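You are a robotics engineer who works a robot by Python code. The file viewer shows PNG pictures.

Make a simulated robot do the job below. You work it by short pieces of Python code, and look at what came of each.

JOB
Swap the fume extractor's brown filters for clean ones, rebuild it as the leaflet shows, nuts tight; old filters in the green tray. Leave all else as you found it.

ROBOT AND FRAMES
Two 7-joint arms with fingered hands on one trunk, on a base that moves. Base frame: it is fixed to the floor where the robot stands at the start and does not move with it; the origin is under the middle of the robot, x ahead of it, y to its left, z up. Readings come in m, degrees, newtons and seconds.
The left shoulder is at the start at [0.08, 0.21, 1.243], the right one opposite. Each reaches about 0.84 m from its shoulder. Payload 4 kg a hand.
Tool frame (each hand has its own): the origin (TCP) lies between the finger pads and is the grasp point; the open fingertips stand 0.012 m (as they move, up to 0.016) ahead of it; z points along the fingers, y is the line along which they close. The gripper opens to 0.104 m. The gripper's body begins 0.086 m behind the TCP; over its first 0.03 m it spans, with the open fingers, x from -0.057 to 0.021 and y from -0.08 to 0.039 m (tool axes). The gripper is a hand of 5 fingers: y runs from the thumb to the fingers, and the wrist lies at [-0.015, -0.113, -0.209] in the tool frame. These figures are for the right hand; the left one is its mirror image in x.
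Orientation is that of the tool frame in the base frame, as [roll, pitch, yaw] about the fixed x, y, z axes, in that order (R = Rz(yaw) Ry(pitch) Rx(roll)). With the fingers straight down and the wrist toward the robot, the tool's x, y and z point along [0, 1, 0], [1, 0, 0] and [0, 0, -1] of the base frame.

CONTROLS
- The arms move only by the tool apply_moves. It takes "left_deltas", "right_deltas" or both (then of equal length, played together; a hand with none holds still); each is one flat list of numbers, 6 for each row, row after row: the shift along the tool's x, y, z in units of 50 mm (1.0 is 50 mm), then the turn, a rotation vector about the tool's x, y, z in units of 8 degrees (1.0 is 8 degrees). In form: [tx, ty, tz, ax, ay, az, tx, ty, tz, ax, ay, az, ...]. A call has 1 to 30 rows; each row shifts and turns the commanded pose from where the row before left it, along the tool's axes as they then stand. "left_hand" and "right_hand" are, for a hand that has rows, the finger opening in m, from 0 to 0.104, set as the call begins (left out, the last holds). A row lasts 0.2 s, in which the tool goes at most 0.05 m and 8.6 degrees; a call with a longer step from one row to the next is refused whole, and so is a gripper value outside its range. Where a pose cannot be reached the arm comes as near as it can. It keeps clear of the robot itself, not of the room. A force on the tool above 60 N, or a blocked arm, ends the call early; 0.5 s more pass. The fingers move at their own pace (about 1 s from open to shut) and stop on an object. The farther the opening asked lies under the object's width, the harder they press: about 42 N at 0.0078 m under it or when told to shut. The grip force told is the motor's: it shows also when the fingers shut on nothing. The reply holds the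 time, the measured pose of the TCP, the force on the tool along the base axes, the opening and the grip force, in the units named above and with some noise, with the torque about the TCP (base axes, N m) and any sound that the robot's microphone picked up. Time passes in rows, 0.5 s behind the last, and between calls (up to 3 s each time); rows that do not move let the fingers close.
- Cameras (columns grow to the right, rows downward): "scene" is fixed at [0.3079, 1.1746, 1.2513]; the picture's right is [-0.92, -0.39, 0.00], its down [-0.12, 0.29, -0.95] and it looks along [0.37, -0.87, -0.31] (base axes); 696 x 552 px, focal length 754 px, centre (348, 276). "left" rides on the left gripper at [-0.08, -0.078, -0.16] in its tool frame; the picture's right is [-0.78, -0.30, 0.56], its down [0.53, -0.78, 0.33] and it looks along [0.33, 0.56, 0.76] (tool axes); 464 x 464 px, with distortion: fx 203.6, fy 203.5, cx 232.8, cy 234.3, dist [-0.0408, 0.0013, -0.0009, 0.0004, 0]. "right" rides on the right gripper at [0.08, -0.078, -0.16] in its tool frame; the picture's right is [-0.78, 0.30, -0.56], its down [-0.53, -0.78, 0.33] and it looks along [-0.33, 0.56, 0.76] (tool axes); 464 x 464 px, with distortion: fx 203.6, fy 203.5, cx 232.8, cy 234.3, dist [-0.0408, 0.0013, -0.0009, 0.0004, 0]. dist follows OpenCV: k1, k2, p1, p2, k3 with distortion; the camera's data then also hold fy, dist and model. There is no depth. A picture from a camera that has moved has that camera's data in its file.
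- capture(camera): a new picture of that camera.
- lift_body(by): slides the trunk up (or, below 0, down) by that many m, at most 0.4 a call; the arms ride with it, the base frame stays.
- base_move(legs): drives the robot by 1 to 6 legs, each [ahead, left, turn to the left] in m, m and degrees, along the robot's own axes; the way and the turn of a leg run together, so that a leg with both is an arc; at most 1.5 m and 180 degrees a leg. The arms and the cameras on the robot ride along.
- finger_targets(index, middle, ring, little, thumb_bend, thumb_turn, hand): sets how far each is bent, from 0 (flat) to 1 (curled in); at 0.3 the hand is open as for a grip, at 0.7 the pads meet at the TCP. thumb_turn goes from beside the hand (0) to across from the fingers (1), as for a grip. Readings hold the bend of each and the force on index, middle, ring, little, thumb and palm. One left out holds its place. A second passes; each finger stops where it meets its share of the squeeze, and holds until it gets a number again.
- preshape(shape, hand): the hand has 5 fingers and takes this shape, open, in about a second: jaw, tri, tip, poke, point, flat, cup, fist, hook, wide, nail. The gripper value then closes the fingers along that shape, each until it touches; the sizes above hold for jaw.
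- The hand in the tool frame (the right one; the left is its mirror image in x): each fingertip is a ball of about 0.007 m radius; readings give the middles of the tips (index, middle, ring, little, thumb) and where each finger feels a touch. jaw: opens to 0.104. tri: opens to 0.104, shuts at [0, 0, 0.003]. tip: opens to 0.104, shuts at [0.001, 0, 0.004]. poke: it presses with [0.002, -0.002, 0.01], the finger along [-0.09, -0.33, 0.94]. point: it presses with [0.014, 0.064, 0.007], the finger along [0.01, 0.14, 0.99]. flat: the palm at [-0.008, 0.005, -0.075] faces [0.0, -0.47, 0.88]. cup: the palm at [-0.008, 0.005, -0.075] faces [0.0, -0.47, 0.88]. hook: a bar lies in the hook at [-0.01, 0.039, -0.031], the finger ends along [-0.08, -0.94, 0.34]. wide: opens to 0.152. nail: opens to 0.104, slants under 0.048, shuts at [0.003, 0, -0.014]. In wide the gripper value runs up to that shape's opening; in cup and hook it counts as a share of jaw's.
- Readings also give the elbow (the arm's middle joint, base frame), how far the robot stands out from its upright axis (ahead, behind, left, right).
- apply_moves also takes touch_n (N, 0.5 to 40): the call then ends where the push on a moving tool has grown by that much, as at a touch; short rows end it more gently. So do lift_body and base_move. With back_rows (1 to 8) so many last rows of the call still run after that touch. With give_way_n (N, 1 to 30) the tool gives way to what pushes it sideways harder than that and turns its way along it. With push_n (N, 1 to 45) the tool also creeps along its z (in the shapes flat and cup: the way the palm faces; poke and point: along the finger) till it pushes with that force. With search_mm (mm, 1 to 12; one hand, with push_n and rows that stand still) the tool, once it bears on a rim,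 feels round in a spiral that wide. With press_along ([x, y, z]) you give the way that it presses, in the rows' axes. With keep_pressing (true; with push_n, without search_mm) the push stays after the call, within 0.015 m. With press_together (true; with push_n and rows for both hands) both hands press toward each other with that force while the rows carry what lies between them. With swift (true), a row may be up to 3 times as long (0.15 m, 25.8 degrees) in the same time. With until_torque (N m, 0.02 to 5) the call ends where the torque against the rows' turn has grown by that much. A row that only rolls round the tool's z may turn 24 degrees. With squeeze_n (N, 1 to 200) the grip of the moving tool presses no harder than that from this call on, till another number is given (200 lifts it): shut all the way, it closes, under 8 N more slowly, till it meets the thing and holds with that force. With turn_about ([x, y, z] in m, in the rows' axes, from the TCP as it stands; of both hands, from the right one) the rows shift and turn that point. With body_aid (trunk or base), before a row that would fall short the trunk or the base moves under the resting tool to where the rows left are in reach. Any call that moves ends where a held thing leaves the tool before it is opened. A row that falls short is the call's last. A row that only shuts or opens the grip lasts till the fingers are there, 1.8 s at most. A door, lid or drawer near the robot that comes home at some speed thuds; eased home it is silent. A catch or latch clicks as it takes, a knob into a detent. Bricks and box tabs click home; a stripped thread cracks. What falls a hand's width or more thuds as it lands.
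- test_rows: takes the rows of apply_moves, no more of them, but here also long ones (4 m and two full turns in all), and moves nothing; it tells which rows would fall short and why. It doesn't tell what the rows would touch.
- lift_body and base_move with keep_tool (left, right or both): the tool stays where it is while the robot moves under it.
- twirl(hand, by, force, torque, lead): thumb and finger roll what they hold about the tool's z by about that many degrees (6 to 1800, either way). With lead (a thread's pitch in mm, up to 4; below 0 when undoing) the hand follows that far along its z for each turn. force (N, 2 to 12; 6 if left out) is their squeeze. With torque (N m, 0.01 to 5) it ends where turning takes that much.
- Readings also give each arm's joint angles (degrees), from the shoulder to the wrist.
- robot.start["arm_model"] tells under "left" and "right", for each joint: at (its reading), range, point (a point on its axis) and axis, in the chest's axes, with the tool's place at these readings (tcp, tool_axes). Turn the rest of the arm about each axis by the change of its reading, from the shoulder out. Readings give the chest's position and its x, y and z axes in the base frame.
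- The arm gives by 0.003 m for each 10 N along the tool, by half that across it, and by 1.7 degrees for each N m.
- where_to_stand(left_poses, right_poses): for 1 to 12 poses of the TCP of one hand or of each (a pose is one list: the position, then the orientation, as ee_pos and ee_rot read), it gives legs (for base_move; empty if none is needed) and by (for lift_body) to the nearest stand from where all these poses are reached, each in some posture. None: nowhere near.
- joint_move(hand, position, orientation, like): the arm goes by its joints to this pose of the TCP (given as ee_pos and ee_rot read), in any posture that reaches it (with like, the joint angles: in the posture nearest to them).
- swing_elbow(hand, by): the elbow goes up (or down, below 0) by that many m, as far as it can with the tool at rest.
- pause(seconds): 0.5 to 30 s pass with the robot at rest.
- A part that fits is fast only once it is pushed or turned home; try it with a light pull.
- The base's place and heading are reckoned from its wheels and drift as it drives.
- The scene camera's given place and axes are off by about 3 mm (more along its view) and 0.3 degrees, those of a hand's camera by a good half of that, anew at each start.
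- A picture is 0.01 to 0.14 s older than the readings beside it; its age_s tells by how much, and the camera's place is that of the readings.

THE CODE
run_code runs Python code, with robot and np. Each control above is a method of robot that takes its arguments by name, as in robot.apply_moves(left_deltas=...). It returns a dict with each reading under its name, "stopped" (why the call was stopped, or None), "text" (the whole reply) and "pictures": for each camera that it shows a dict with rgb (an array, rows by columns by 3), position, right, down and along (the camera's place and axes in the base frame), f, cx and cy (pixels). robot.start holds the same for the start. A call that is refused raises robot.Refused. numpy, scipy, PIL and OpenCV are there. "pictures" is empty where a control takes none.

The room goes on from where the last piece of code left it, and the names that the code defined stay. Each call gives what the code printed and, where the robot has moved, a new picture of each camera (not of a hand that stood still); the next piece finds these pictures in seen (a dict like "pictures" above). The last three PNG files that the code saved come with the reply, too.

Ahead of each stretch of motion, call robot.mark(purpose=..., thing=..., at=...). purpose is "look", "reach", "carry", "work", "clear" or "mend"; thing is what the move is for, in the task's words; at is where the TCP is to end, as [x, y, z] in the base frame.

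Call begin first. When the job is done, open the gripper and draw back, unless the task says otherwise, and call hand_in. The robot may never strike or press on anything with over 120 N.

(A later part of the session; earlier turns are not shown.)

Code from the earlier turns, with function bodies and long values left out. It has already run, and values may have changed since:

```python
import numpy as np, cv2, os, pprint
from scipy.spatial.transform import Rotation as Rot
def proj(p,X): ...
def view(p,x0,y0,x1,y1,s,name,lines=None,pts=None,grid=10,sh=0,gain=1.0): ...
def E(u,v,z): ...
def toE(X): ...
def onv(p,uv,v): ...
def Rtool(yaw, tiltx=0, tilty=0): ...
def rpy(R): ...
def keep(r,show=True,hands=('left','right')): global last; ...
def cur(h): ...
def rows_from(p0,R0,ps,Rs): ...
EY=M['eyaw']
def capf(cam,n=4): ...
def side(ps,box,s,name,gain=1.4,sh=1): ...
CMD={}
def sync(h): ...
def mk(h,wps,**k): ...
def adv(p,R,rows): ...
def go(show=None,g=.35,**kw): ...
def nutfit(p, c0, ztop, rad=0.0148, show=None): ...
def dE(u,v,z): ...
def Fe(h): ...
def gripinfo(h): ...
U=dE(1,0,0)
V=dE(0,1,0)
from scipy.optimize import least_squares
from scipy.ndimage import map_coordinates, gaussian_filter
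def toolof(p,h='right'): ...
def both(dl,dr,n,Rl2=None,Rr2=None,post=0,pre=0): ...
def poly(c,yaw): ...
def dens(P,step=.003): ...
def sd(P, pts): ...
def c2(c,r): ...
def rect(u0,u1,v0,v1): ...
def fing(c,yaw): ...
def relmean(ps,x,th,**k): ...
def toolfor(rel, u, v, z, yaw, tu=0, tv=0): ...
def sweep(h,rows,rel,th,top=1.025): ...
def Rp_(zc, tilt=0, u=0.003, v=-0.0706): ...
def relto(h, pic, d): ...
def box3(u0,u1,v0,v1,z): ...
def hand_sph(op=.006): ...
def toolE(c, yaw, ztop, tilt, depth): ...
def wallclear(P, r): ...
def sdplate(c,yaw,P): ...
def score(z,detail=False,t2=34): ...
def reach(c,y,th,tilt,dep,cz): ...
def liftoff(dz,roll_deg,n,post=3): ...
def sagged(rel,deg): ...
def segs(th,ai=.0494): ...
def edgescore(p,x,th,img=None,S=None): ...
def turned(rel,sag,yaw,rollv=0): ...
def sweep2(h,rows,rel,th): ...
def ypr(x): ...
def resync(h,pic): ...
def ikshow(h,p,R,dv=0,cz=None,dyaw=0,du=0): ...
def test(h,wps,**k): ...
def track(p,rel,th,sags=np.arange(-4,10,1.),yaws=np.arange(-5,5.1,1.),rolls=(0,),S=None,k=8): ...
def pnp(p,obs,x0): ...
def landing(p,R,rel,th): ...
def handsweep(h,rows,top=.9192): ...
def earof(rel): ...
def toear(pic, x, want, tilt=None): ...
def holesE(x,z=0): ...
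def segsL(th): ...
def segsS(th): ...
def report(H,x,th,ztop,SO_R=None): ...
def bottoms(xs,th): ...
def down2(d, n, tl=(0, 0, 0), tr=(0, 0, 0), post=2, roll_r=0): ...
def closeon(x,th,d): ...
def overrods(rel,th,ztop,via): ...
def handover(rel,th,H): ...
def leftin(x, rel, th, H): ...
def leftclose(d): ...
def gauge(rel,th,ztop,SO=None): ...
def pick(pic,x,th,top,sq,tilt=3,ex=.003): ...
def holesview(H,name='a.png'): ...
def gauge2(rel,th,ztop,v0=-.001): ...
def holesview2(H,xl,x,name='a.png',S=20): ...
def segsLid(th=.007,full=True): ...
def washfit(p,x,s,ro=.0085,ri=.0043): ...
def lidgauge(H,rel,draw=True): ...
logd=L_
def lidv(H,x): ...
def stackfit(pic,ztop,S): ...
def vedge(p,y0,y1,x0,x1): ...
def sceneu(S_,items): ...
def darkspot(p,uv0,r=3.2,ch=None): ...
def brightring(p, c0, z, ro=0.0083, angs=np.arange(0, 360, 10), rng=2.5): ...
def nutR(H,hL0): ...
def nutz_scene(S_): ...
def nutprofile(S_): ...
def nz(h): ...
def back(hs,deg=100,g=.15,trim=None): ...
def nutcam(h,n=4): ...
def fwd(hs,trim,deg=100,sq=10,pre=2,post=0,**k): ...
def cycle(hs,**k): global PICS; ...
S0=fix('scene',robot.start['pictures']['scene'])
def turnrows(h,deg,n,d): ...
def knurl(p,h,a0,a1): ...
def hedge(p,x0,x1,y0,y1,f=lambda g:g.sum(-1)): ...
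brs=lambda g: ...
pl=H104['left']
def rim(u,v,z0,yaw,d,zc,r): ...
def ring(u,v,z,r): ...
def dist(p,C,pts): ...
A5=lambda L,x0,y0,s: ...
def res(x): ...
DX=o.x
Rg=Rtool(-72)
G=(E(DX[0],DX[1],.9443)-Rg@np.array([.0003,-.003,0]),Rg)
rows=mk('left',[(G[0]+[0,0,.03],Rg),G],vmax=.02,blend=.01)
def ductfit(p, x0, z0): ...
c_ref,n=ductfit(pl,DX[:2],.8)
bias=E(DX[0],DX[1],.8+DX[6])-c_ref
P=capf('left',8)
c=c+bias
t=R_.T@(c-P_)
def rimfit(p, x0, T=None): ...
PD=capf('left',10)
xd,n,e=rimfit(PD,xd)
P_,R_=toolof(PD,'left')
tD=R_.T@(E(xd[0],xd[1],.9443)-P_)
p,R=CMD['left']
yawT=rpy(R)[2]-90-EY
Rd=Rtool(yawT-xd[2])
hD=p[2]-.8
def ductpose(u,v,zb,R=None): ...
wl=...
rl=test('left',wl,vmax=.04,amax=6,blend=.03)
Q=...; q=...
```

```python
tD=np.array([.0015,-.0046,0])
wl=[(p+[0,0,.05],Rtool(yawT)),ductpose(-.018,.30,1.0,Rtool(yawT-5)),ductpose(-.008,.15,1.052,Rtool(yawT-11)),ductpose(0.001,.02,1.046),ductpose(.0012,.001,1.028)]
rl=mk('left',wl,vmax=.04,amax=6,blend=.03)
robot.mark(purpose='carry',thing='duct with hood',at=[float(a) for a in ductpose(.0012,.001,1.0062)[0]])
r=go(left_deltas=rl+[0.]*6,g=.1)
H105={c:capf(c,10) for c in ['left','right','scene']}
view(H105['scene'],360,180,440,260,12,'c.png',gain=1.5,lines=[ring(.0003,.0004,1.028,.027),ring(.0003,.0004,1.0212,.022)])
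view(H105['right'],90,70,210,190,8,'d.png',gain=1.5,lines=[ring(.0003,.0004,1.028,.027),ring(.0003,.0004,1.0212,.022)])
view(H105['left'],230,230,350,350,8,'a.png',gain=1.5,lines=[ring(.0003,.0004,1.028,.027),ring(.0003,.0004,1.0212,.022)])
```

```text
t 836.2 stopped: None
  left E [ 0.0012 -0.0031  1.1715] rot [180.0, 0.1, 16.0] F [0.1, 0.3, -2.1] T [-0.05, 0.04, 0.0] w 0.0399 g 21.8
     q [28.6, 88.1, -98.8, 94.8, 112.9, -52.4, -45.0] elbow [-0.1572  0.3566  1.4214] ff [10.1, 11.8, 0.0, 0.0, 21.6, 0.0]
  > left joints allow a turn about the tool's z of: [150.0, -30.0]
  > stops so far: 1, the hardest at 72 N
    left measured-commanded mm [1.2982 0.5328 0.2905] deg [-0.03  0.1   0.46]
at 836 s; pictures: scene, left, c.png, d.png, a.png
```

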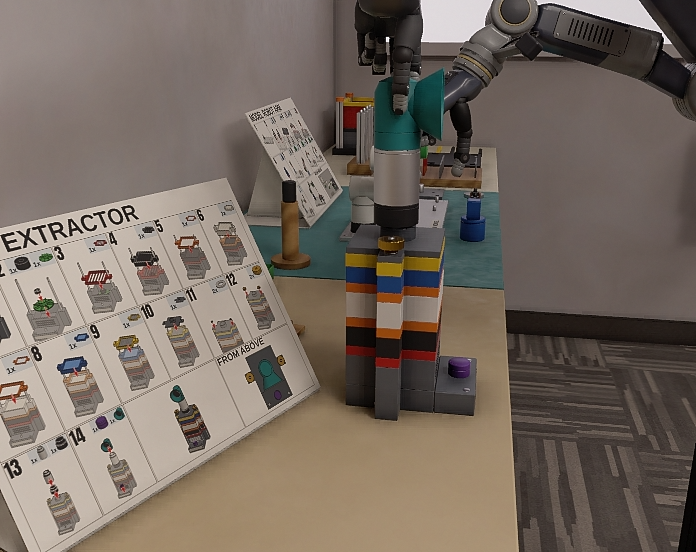

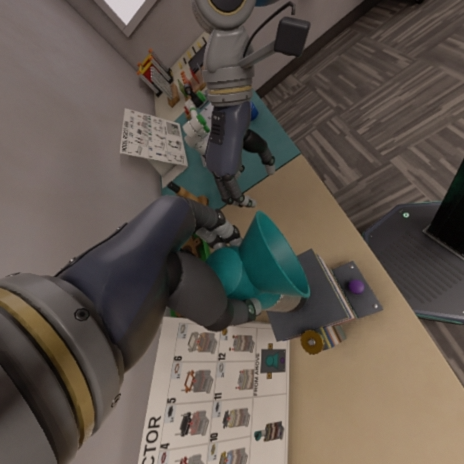

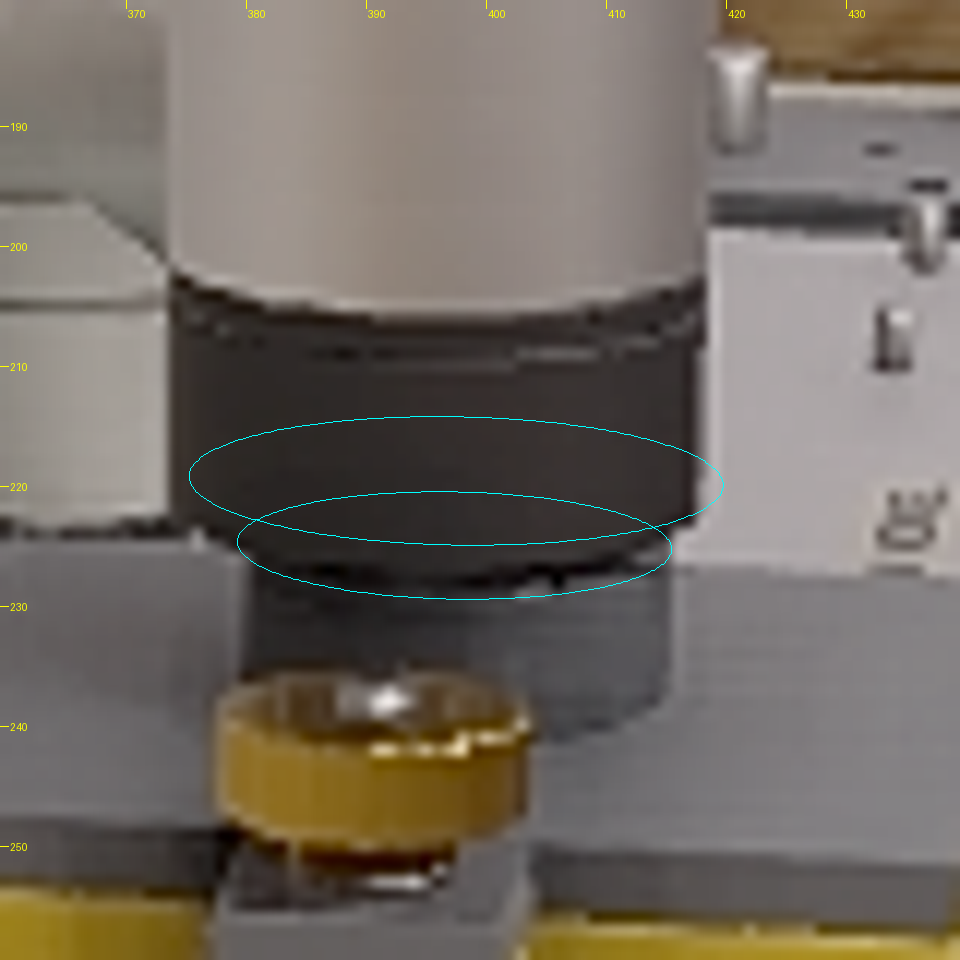

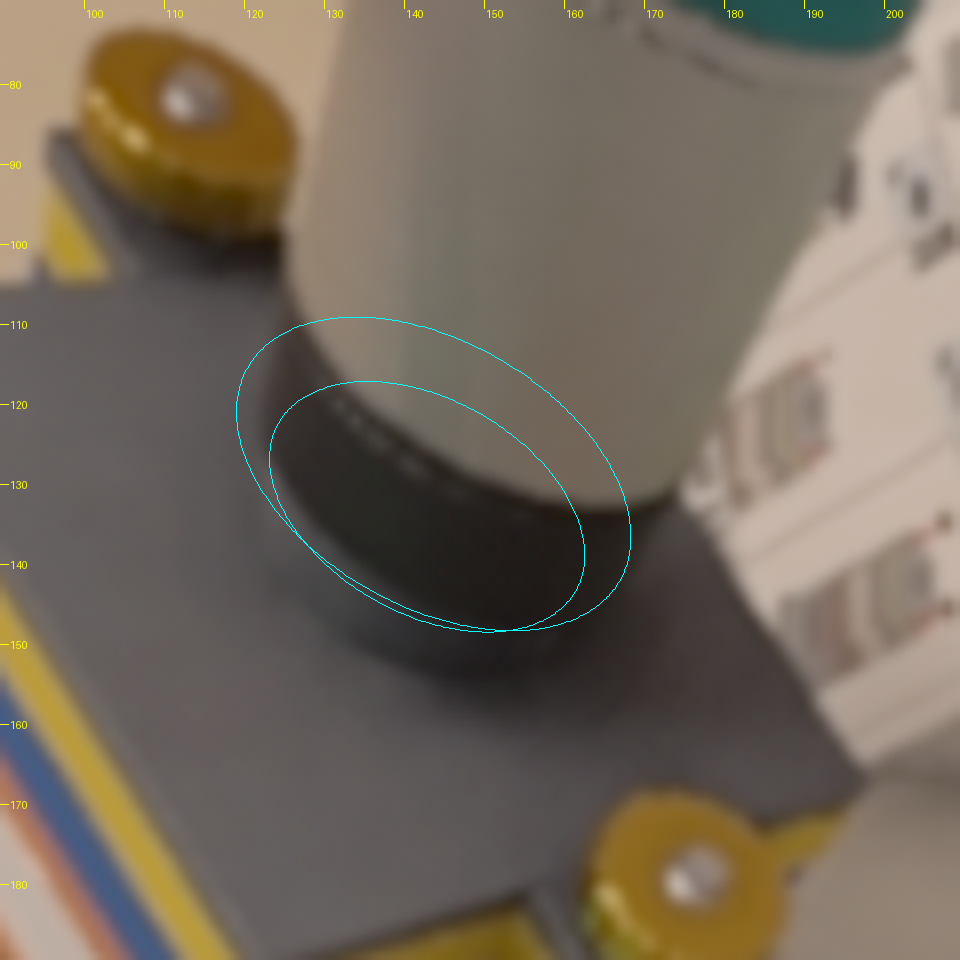

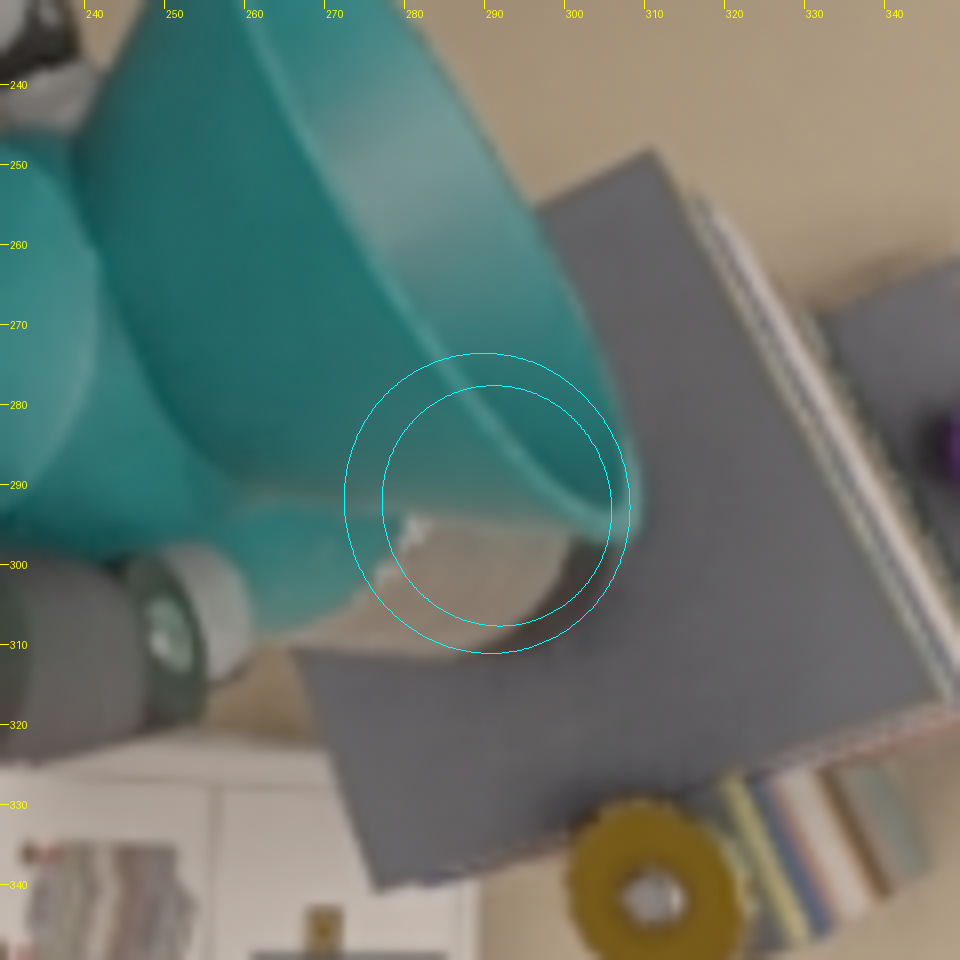

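```python
S_=H105['scene'];pr=H105['right']
def ringfit(ps,x0,r,arcs,free=(0,1,2),rng=2.5):
    x=np.array(x0,float)
    for it in range(4):
        D=[]
        for (p,off),arc in zip(ps,arcs):
            g=gaussian_filter(p['rgb'].astype(float).sum(2),.5);c=E(*(x+off));d=(np.array(p['position'])-c)[:2];a=np.arctan2(d[1],d[0])+np.radians(np.arange(arc[0],arc[1]+1,5))
            N3=r*np.c_[np.cos(a),np.sin(a),0*a];uv=proj(p,c+N3);t=np.gradient(uv,axis=0);t/=np.linalg.norm(t,axis=1)[:,None];n=np.c_[-t[:,1],t[:,0]];s=np.arange(-rng,rng+.01,.1)
            Q=uv[:,None]+s[None,:,None]*n[:,None];f=lambda Q:map_coordinates(g,[Q[...,1],Q[...,0]],order=3)
            G=np.abs(f(Q+.5*n[:,None])-f(Q-.5*n[:,None]));D.append((p,off,N3,uv+s[G.argmax(1)][:,None]*n,n))
        def res(y):
            z=x.copy();z[list(free)]=y;return np.concatenate([((proj(p,E(*(z+off))+N3)-T)*n).sum(1) for p,off,N3,T,n in D])
        o=least_squares(res,x[list(free)],x_scale=.001,loss='soft_l1',f_scale=.3);x[list(free)]=o.x
    return x,np.median(abs(o.fun))
Z=np.zeros(3)
x0,e=ringfit([(S0,Z)],[0,.0004,1.0315],.027,[(-85,85)],free=(0,2));print('start: collar top',x0*1e3,e)
# right camera's offset from the two nuts
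cs=[nutfit(pr,E(.0003,s*.069+.0004,0),1.0215,rad=.0141) for s in (1,-1)];cs=[toE(c[0]) for c in cs];print(np.round(cs,4));offR=np.r_[np.mean(cs,0)[:2]-[.0003,.0004],0];print('right cam offset',offR*1e3)
x1,e=ringfit([(S_,Z),(pr,offR)],[.0025,.001,x0[2]+.019],.027,[(-85,85),(-80,80)],rng=3);print('now: collar top',x1*1e3,e,'above home',(x1-x0)*1e3)
view(pr,90,70,210,190,8,'d.png',gain=1.5,lines=[ring(*(x1+offR),.027)]+[ring(*c,.0141) for c in cs])
view(S_,350,50,470,250,5,'c.png',gain=1.3,lines=[ring(*x1,.027),ring(x1[0],x1[1],x1[2]-x0[2]+1.0066+DX[6],DX[7]),rim(x1[0],x1[1],x1[2]-x0[2]+1.0066,0,*DX[3:6])])
for nm,p,dz in (('start',S0,0),('now',S_,x1[2]-x0[2])):
    out=[]
    for z in (1.045,1.085,1.112):
        y=int(round(proj(p,E(0,0,z+dz))[0][1]));l=vedge(p,y-3,y+3,371,380)[0];rr_=vedge(p,y-3,y+3,415,425)[0];out.append(round(onv(p,((l+rr_)/2,y),.0004)[0]*1e3,1))
    print(nm,'axis u at three heights',out)
```

```text
start: collar top [  -0.4785    0.4    1032.8006] 0.19898534670046572
[[ 0.0023  0.0718  1.0215]
 [ 0.004  -0.0655  1.0215]]
right cam offset [2.847  2.7929 0.    ]
now: collar top [   2.5831   -1.0532 1050.6284] 0.20059450503461074 above home [ 3.0616 -1.4532 17.8278]
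start axis u at three heights [np.float64(0.9), np.float64(1.1), np.float64(-0.2)]
now axis u at three heights [np.float64(1.8), np.float64(1.4), np.float64(4.0)]
at 836 s; pictures: d.png, c.png
```

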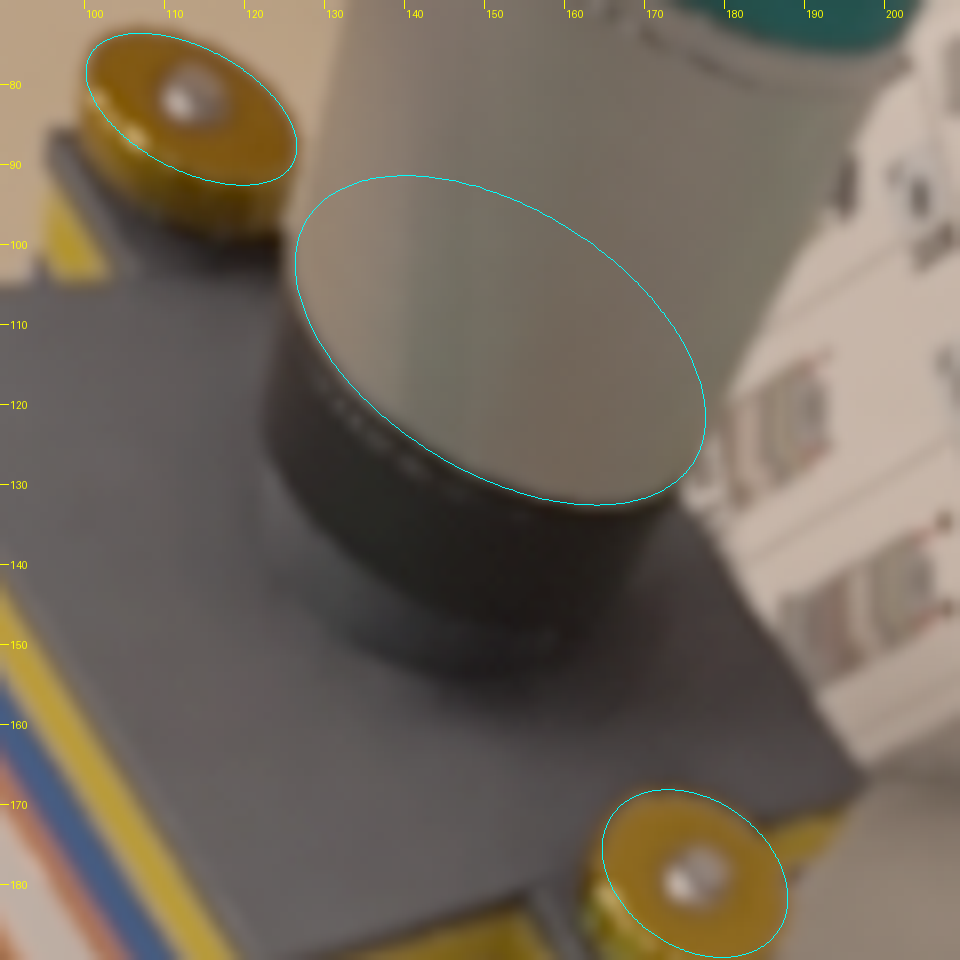

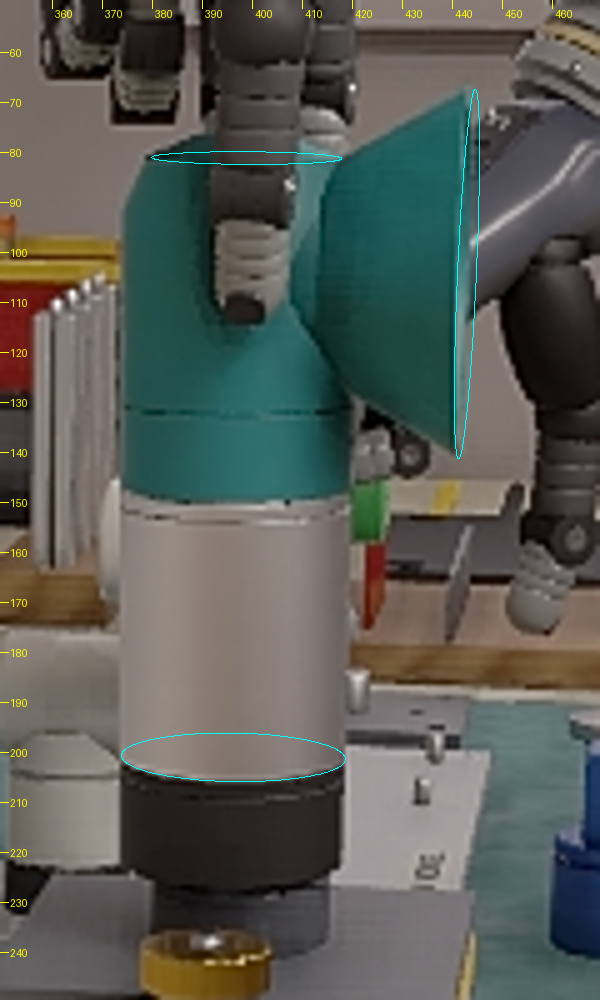

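```python
resync('left',H105['left']);p,R=CMD['left'];zHome=p[2]-.0178
Rn=Rot.from_euler('z',-.8,degrees=True).as_matrix()@R
q=p+dE(-.0022,.0011,0)
ps=[q,q]+[q+[0,0,-d] for d in (.002,.005,.009,.013,.016,.019,.021)]
robot.mark(purpose='carry',thing='duct with hood',at=[float(a) for a in np.r_[q[:2],zHome]])
r=go(left_deltas=rows_from(p,R,ps,[Rn]*len(ps)),touch_n=6,g=.1)
print('above home',(cur('left')[0][2]-zHome)*1e3)
H106={c:capf(c,10) for c in ['right','scene']}
x2,e=ringfit([(H106['scene'],Z)],[0,.0004,x0[2]+cur('left')[0][2]-zHome],.027,[(-85,85)],free=(0,2),rng=3);print('collar top',x2*1e3,'above home',(x2-x0)*1e3)
side([S0,H106['scene']],(365,190,430,265),8,'c.png',gain=1.5)
```

```text
t 838.4 stopped: None
  left E [-0.0007 -0.0013  1.1528] rot [179.9, -0.3, 15.2] F [0.5, -0.1, 0.4] T [-0.04, -0.03, -0.01] w 0.04 g 22.1
     q [28.9, 85.6, -100.2, 94.6, 111.1, -51.5, -46.8] elbow [-0.159   0.3591  1.411 ] ff [10.3, 12.1, 0.0, 0.1, 21.7, 0.0]
  > left joints allow a turn about the tool's z of: [150.0, -20.0]
  > stops so far: 1, the hardest at 72 N
    left measured-commanded mm [-0.3201  1.7947  3.3597] deg [ 0.07 -0.42  0.03]
above home 0.1596862025936563
collar top [  -0.2302    0.4    1033.3153] above home [0.2483 0.     0.5147]
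at 838 s; pictures: scene, left, c.png
```

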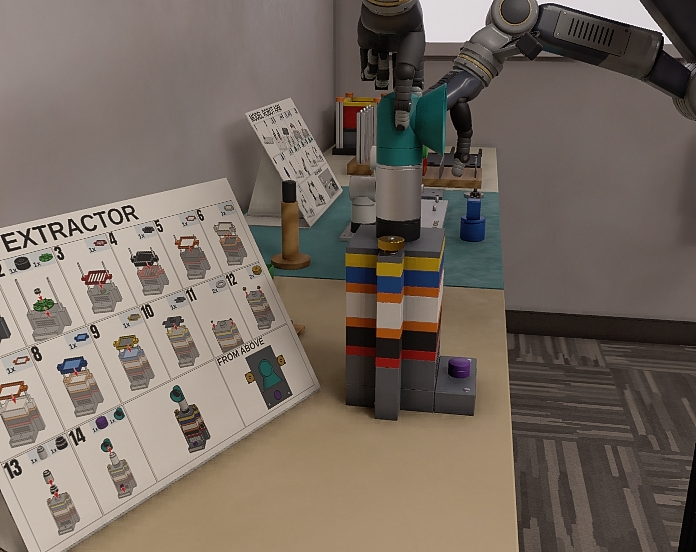

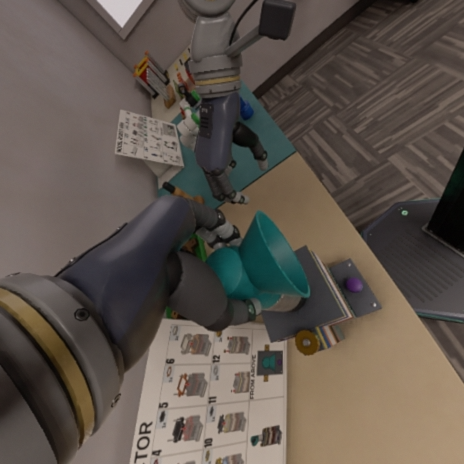

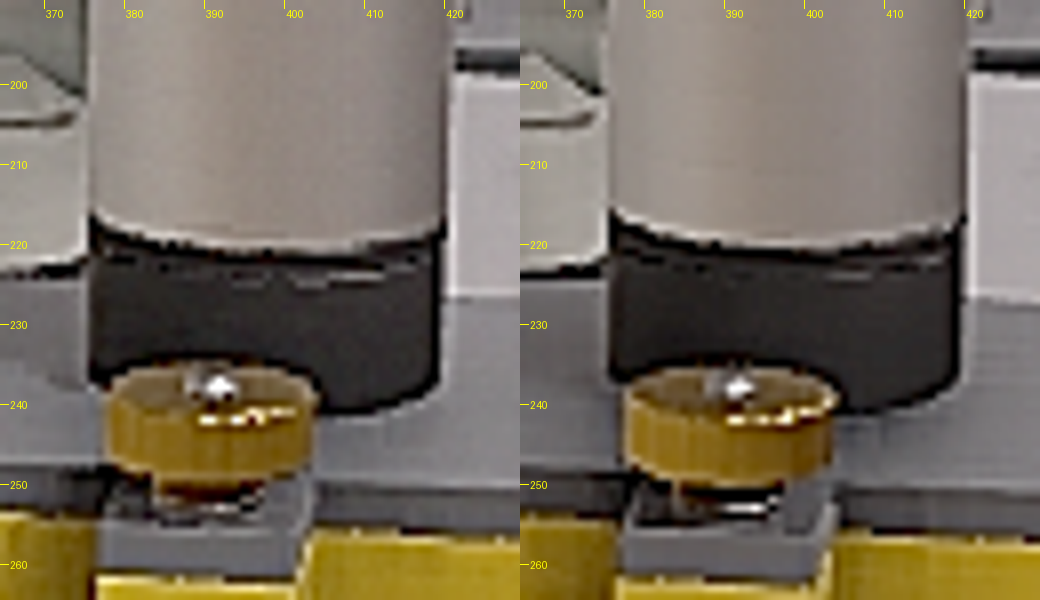

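```python
robot.mark(purpose='work',thing='duct, press home',at=[float(a) for a in CMD['left'][0]])
r=go(left_deltas=[0.]*6*7,push_n=14,squeeze_n=28)
gripinfo('left')
S107=capf('scene',10)
x2,e=ringfit([(S107,Z)],[0,.0004,x0[2]],.027,[(-85,85)],free=(0,2),rng=3);print('collar top above start',(x2-x0)*1e3)
side([S0,S107],(365,190,430,265),8,'c.png',gain=1.5)
```

```text
t 840.0 stopped: None
  left E [-0.0014 -0.0015  1.1509] rot [179.8, -0.4, 15.2] F [-1.6, 0.3, 12.8] T [0.04, -0.01, 0.01] w 0.0388 g 28.4
     q [28.8, 85.2, -100.3, 94.3, 110.8, -51.4, -47.0] elbow [-0.1597  0.3588  1.4061] ff [15.7, 14.0, 0.0, 0.0, 28.5, 0.0]
  > left joints allow a turn about the tool's z of: [150.0, -20.0]
  > stops so far: 1, the hardest at 72 N
left_touch: [[-0.0066, 0.0214, 0.0037], [0.0083, 0.0233, 0.0036], -, -, [0.0002, -0.0307, 0.0035]]
[[-0.0083, 0.0252, 0.0036], [0.0092, 0.0276, 0.003], [0.0252, -0.0038, -0.0642], [0.0373, -0.0054, -0.0711], [0.0, -0.0355, 0.003]]
Fmean E [-1.79  0.56  9.81] w 0.0388 g 28.4 [15.7, 14.0, 0.0, 0.0, 28.5, 0.0]
collar top above start [ 0.275   0.     -0.6041]
at 840 s; pictures: scene, c.png
```

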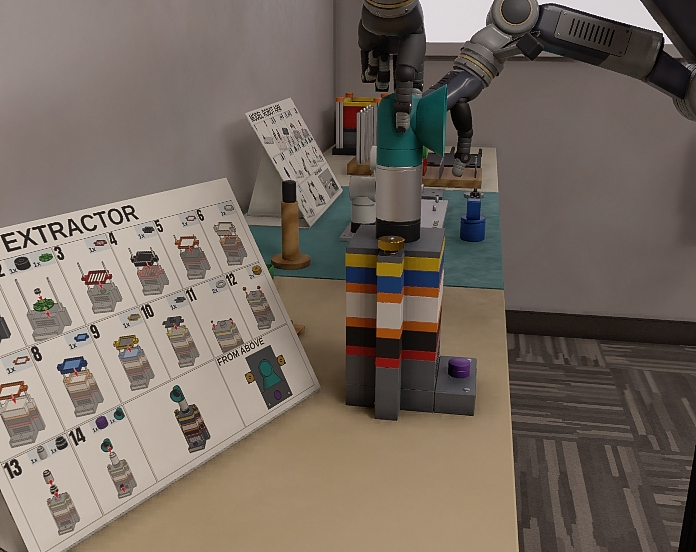

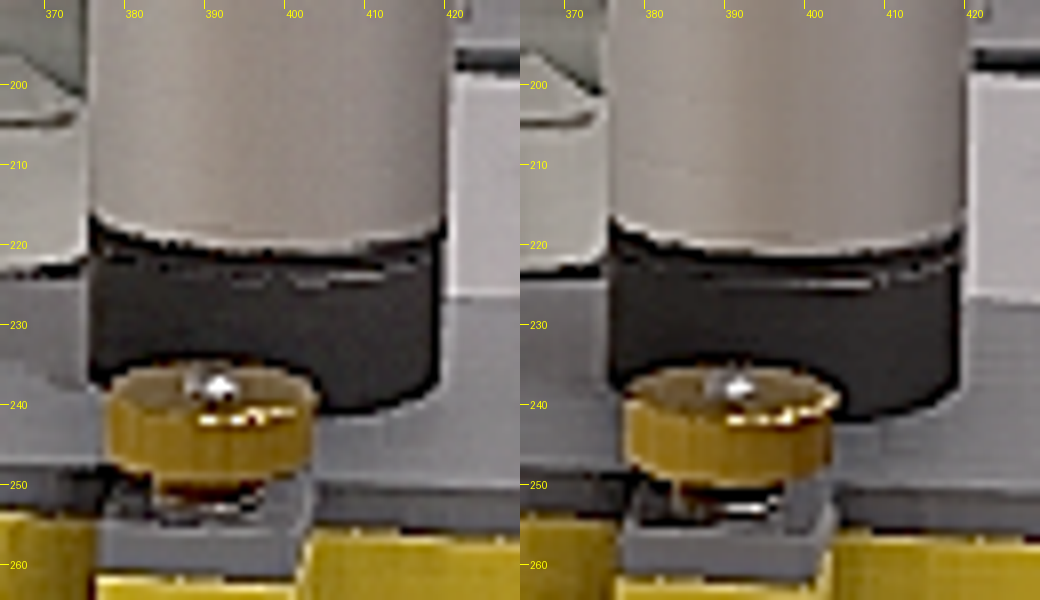

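```python
keep(robot.pause(seconds=.5),show=False);F0=Fe('left');print('now',F0.round(1),toE(cur('left')[0]))
robot.mark(purpose='work',thing='duct, light pull',at=[float(a) for a in CMD['left'][0]+[0,0,.001]])
if F0[2]>1.5:
    d=F0[2]*.00030;r=go(left_deltas=[0,0,-d/2/.05,0,0,0]*2+[0.]*18,g=0);print(Fe('left').round(1))
def collar():
    S=capf('scene',10);x2,e=ringfit([(S,Z)],[0,.0004,x0[2]],.027,[(-85,85)],free=(0,2),rng=3);return ((x2-x0)*1e3).round(2)
print('collar',collar())
```

```text
now [-2.1  0.7 12.3] [-0.0014 -0.0015  1.1509]
t 841.6 stopped: None
  left E [-0.0025 -0.0009  1.1513] rot [179.8, -0.3, 15.2] F [-1.2, -0.5, 4.7] T [0.0, 0.0, 0.02] w 0.0384 g 28.0
     q [29.0, 85.2, -100.1, 94.4, 110.7, -51.7, -46.9] elbow [-0.159   0.358   1.4126] ff [15.7, 14.9, 0.1, 0.0, 27.5, 0.0]
  > left joints allow a turn about the tool's z of: [150.0, -20.0]
  > stops so far: 1, the hardest at 72 N
    left measured-commanded mm [-1.0763  0.5487 -3.2929] deg [-0.03  0.1   0.  ]
[-0.9 -0.8  4.1]
collar [ 0.74  0.   -0.66]
at 842 s; pictures: scene
```

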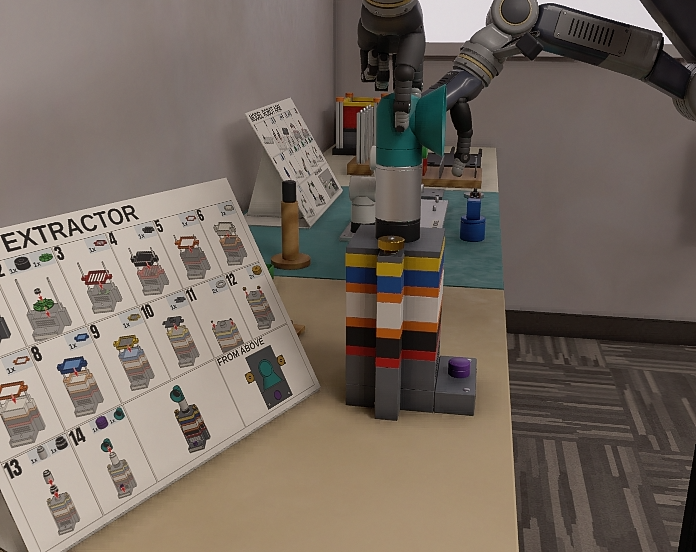

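```python
r=go(left_deltas=[0,0,-.001/.05,0,0,0]*4+[0.]*24,g=0);print(Fe('left').round(1))
print('collar',collar())
```

```text
t 843.3 stopped: None
  left E [-0.0006 -0.0014  1.1538] rot [179.8, -0.2, 15.2] F [0.2, -0.8, -1.2] T [-0.09, -0.02, 0.03] w 0.0378 g 27.6
     q [29.0, 85.3, -99.8, 94.6, 110.8, -52.0, -46.7] elbow [-0.1604  0.3578  1.4091] ff [15.2, 14.4, 0.1, 0.0, 26.7, 0.0]
  > left joints allow a turn about the tool's z of: [150.0, -20.0]
  > stops so far: 1, the hardest at 72 N
    left measured-commanded mm [ 0.8041  0.1113 -4.7928] deg [-0.05  0.19 -0.  ]
[ 0.  -0.2 -1.8]
collar [0.87 0.   1.03]
at 843 s; pictures: scene
```

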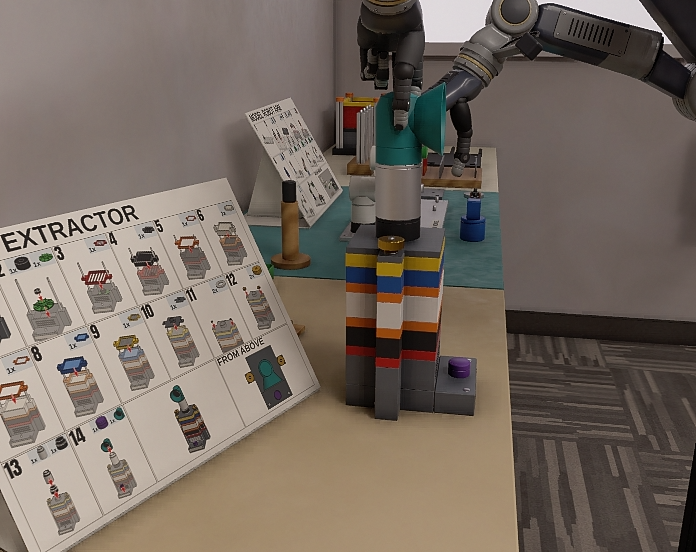

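```python
S108=capf('scene',24)
view(S108,10,345,290,540,4,'c.png',gain=1.1,sh=1)
PL=capf('left',16)
view(PL,130,315,300,464,6.5,'a.png',gain=1.1,sh=1)
for i in (7,8,9,10): 
    d=logd(i);print(i,d['time_s'],toE(d['right_ee_pos']),d['right_ee_rot'],d['right_contact_force'])
```

```text
7 32.4 [ 0.0021 -0.0686  1.0206] [179.6, -0.4, 127.7] [0.2, -0.5, -0.5]
8 75.5 [ 0.0031 -0.0666  1.0226] [-179.4, 0.1, 117.9] [1.8, 0.9, -0.1]
9 76.6 [-0.0013 -0.0674  1.0227] [-179.1, 0.1, 117.9] [-4.8, -5.5, 0.6]
10 78.4 [-0.0004 -0.0667  1.0399] [179.1, -0.3, 117.9] [-0.7, -0.2, 0.0]
at 843 s; pictures: c.png, a.png
```

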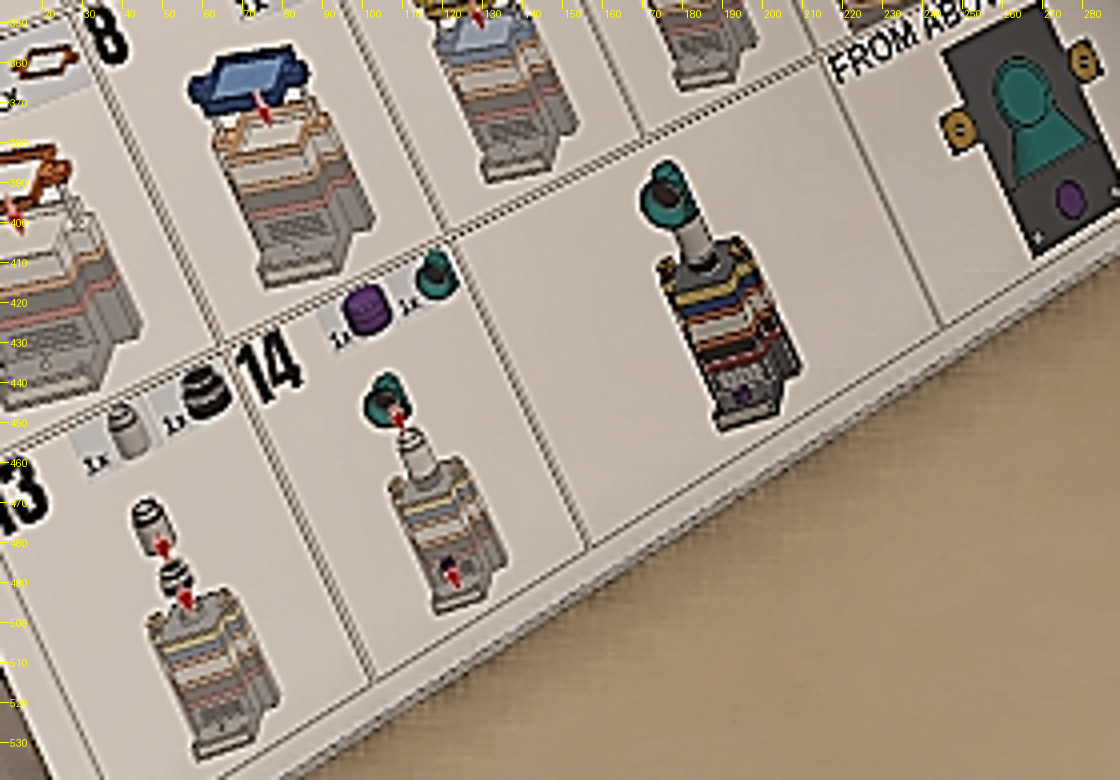

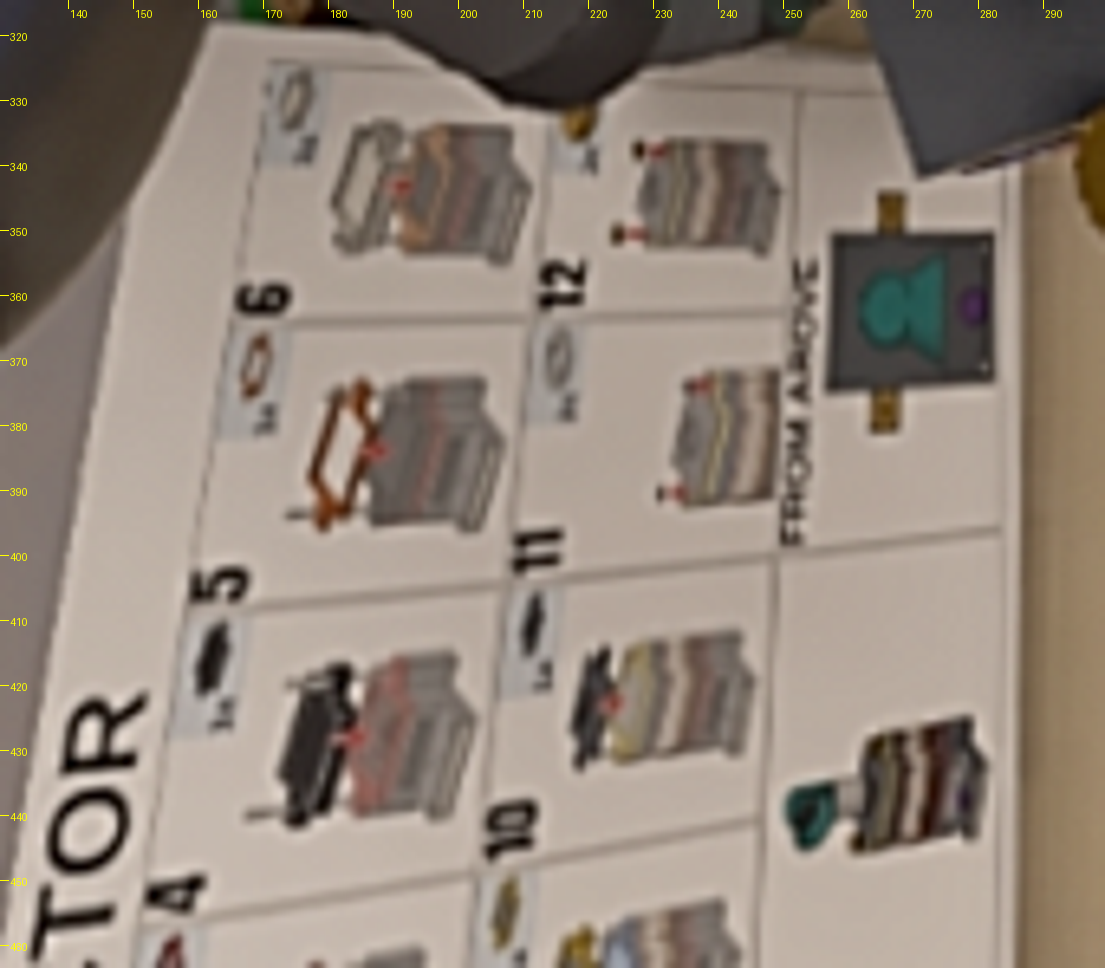

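```python
def ductgauge(draw=True):
    S_=capf('scene',12);pr=capf('right',12)
    cs=[toE(nutfit(pr,E(.0003,s*.069+.0004,0),1.0215,rad=.0141)[0]) for s in (1,-1)];off=np.r_[np.mean(cs,0)[:2]-[.0001,.0004],0]
    x1,e=ringfit([(S_,Z),(pr,off)],[0,.0004,x0[2]+.001],.027,[(-85,85),(-80,80)],rng=3)
    x3,e3=ringfit([(S_,Z),(pr,off)],[x1[0],x1[1],xT0[2]+x1[2]-x0[2]],.027,[(-75,75),(-75,75)],rng=3)
    print('cam offset',(off*1e3).round(1),'collar top',((x1-x0)*1e3).round(2),'hood bottom',((x3-xT0)*1e3).round(2),e,e3)
    if draw:
        view(pr,90,30,230,180,6.5,'d.png',gain=1.5,lines=[ring(*(x1+off),.027),ring(*(x3+off),.027)])
        side([S0,S_],(360,70,460,260),5,'c.png',gain=1.3)
    return x1-x0,x3-xT0
print(onv(S0,(399,165.6),.0274))
xT0,e=ringfit([(S0,Z)],[0,.0004,1.098],.027,[(-75,75)],free=(0,2),rng=3);print(xT0,e)
g1=ductgauge()
```

```text
[-0.0029  0.0274  1.0984]
[0.0004 0.0004 1.0976] 0.29121706261094665
cam offset [4.3 1.9 0. ] collar top [ 0.2  -0.48  0.86] hood bottom [1.5  0.95 1.04] 0.1958281487437309 0.30663312103691
at 843 s; pictures: d.png, c.png
```

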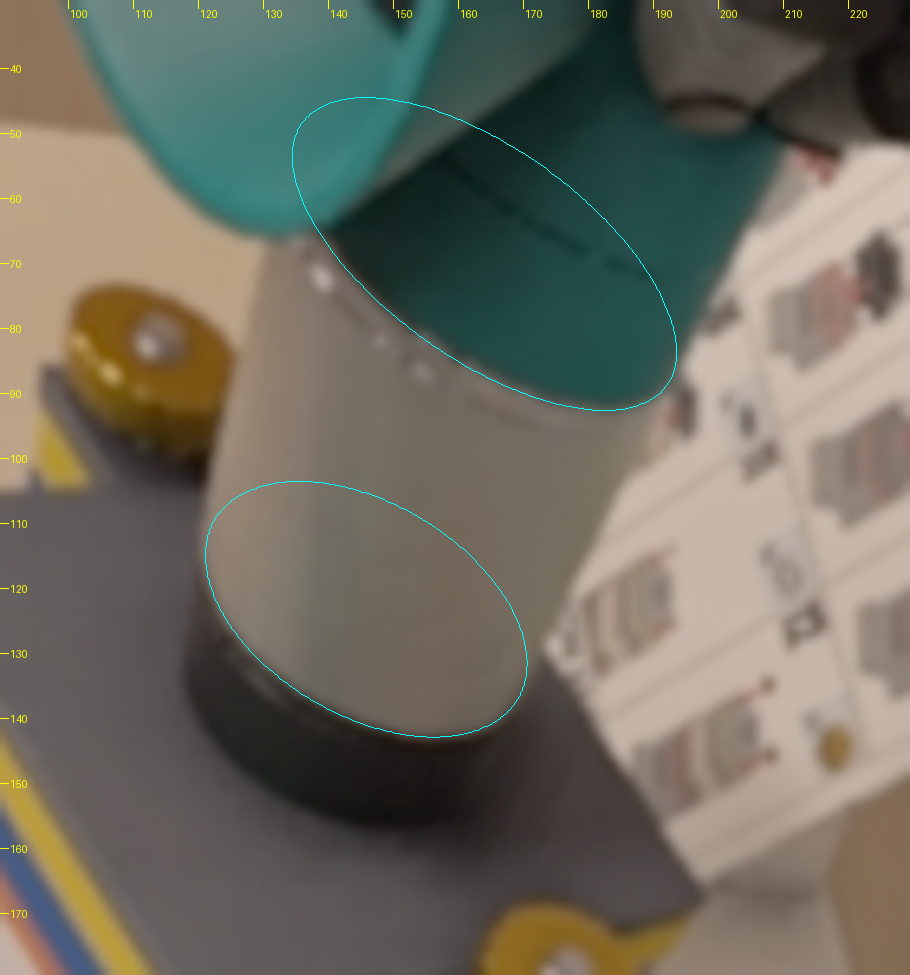

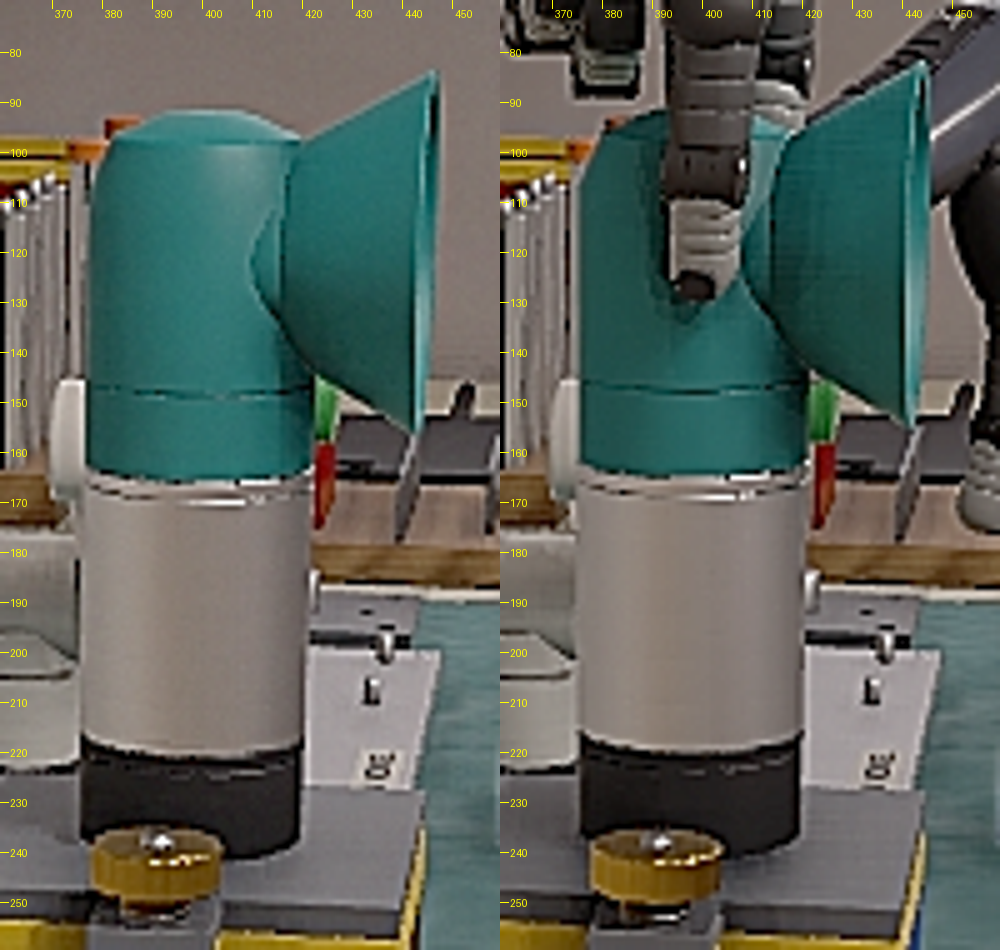

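```python
sync('left');p,R=CMD['left'];foot=p+R@tD+[0,0,-hD]
Q=Rot.from_rotvec(np.radians(-.75)*V+np.radians(.3)*U).as_matrix()
q=foot+Q@(p-foot)+dE(0,0,-.0015);print((toE(q)-toE(p))*1e3)
robot.mark(purpose='work',thing='duct, press home',at=[float(a) for a in q])
r=go(left_deltas=rows_from(p,R,[q],[Q@R])+[0.]*6*11,push_n=30,squeeze_n=42)
gripinfo('left')
g2=ductgauge()
```

```text
[-1.8744 -0.7498 -1.5558]
t 845.9 stopped: None
  left E [-0.0032 -0.0038  1.1493] rot [-179.9, -1.5, 15.5] F [-1.2, 1.6, 28.4] T [0.11, 0.05, 0.04] w 0.0362 g 41.6
     q [28.9, 84.9, -100.5, 95.3, 108.5, -50.4, -45.6] elbow [-0.1582  0.3548  1.4098] ff [22.8, 23.3, 0.0, 0.0, 43.7, 0.1]
  > left joints allow a turn about the tool's z of: [150.0, -20.0]
  > heard: pop
  > stops so far: 1, the hardest at 72 N
left_touch: [[-0.0072, 0.0201, 0.0039], [0.0061, 0.0213, 0.0032], -, -, [0.0014, -0.0311, 0.002]]
[[-0.0087, 0.0245, 0.004], [0.0074, 0.0258, 0.0026], [0.0252, -0.0038, -0.0642], [0.0373, -0.0054, -0.0711], [0.001, -0.0354, 0.0017]]
Fmean E [-0.84  2.   25.65] w 0.0362 g 41.6 [22.8, 23.3, 0.0, 0.0, 43.7, 0.1]
cam offset [2.6 0.8 0. ] collar top [-0.19 -0.88 -1.  ] hood bottom [ 0.25  0.32 -0.62] 0.10419816638503135 0.29972586356557307
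at 846 s; pictures: scene, left, d.png, c.png
```

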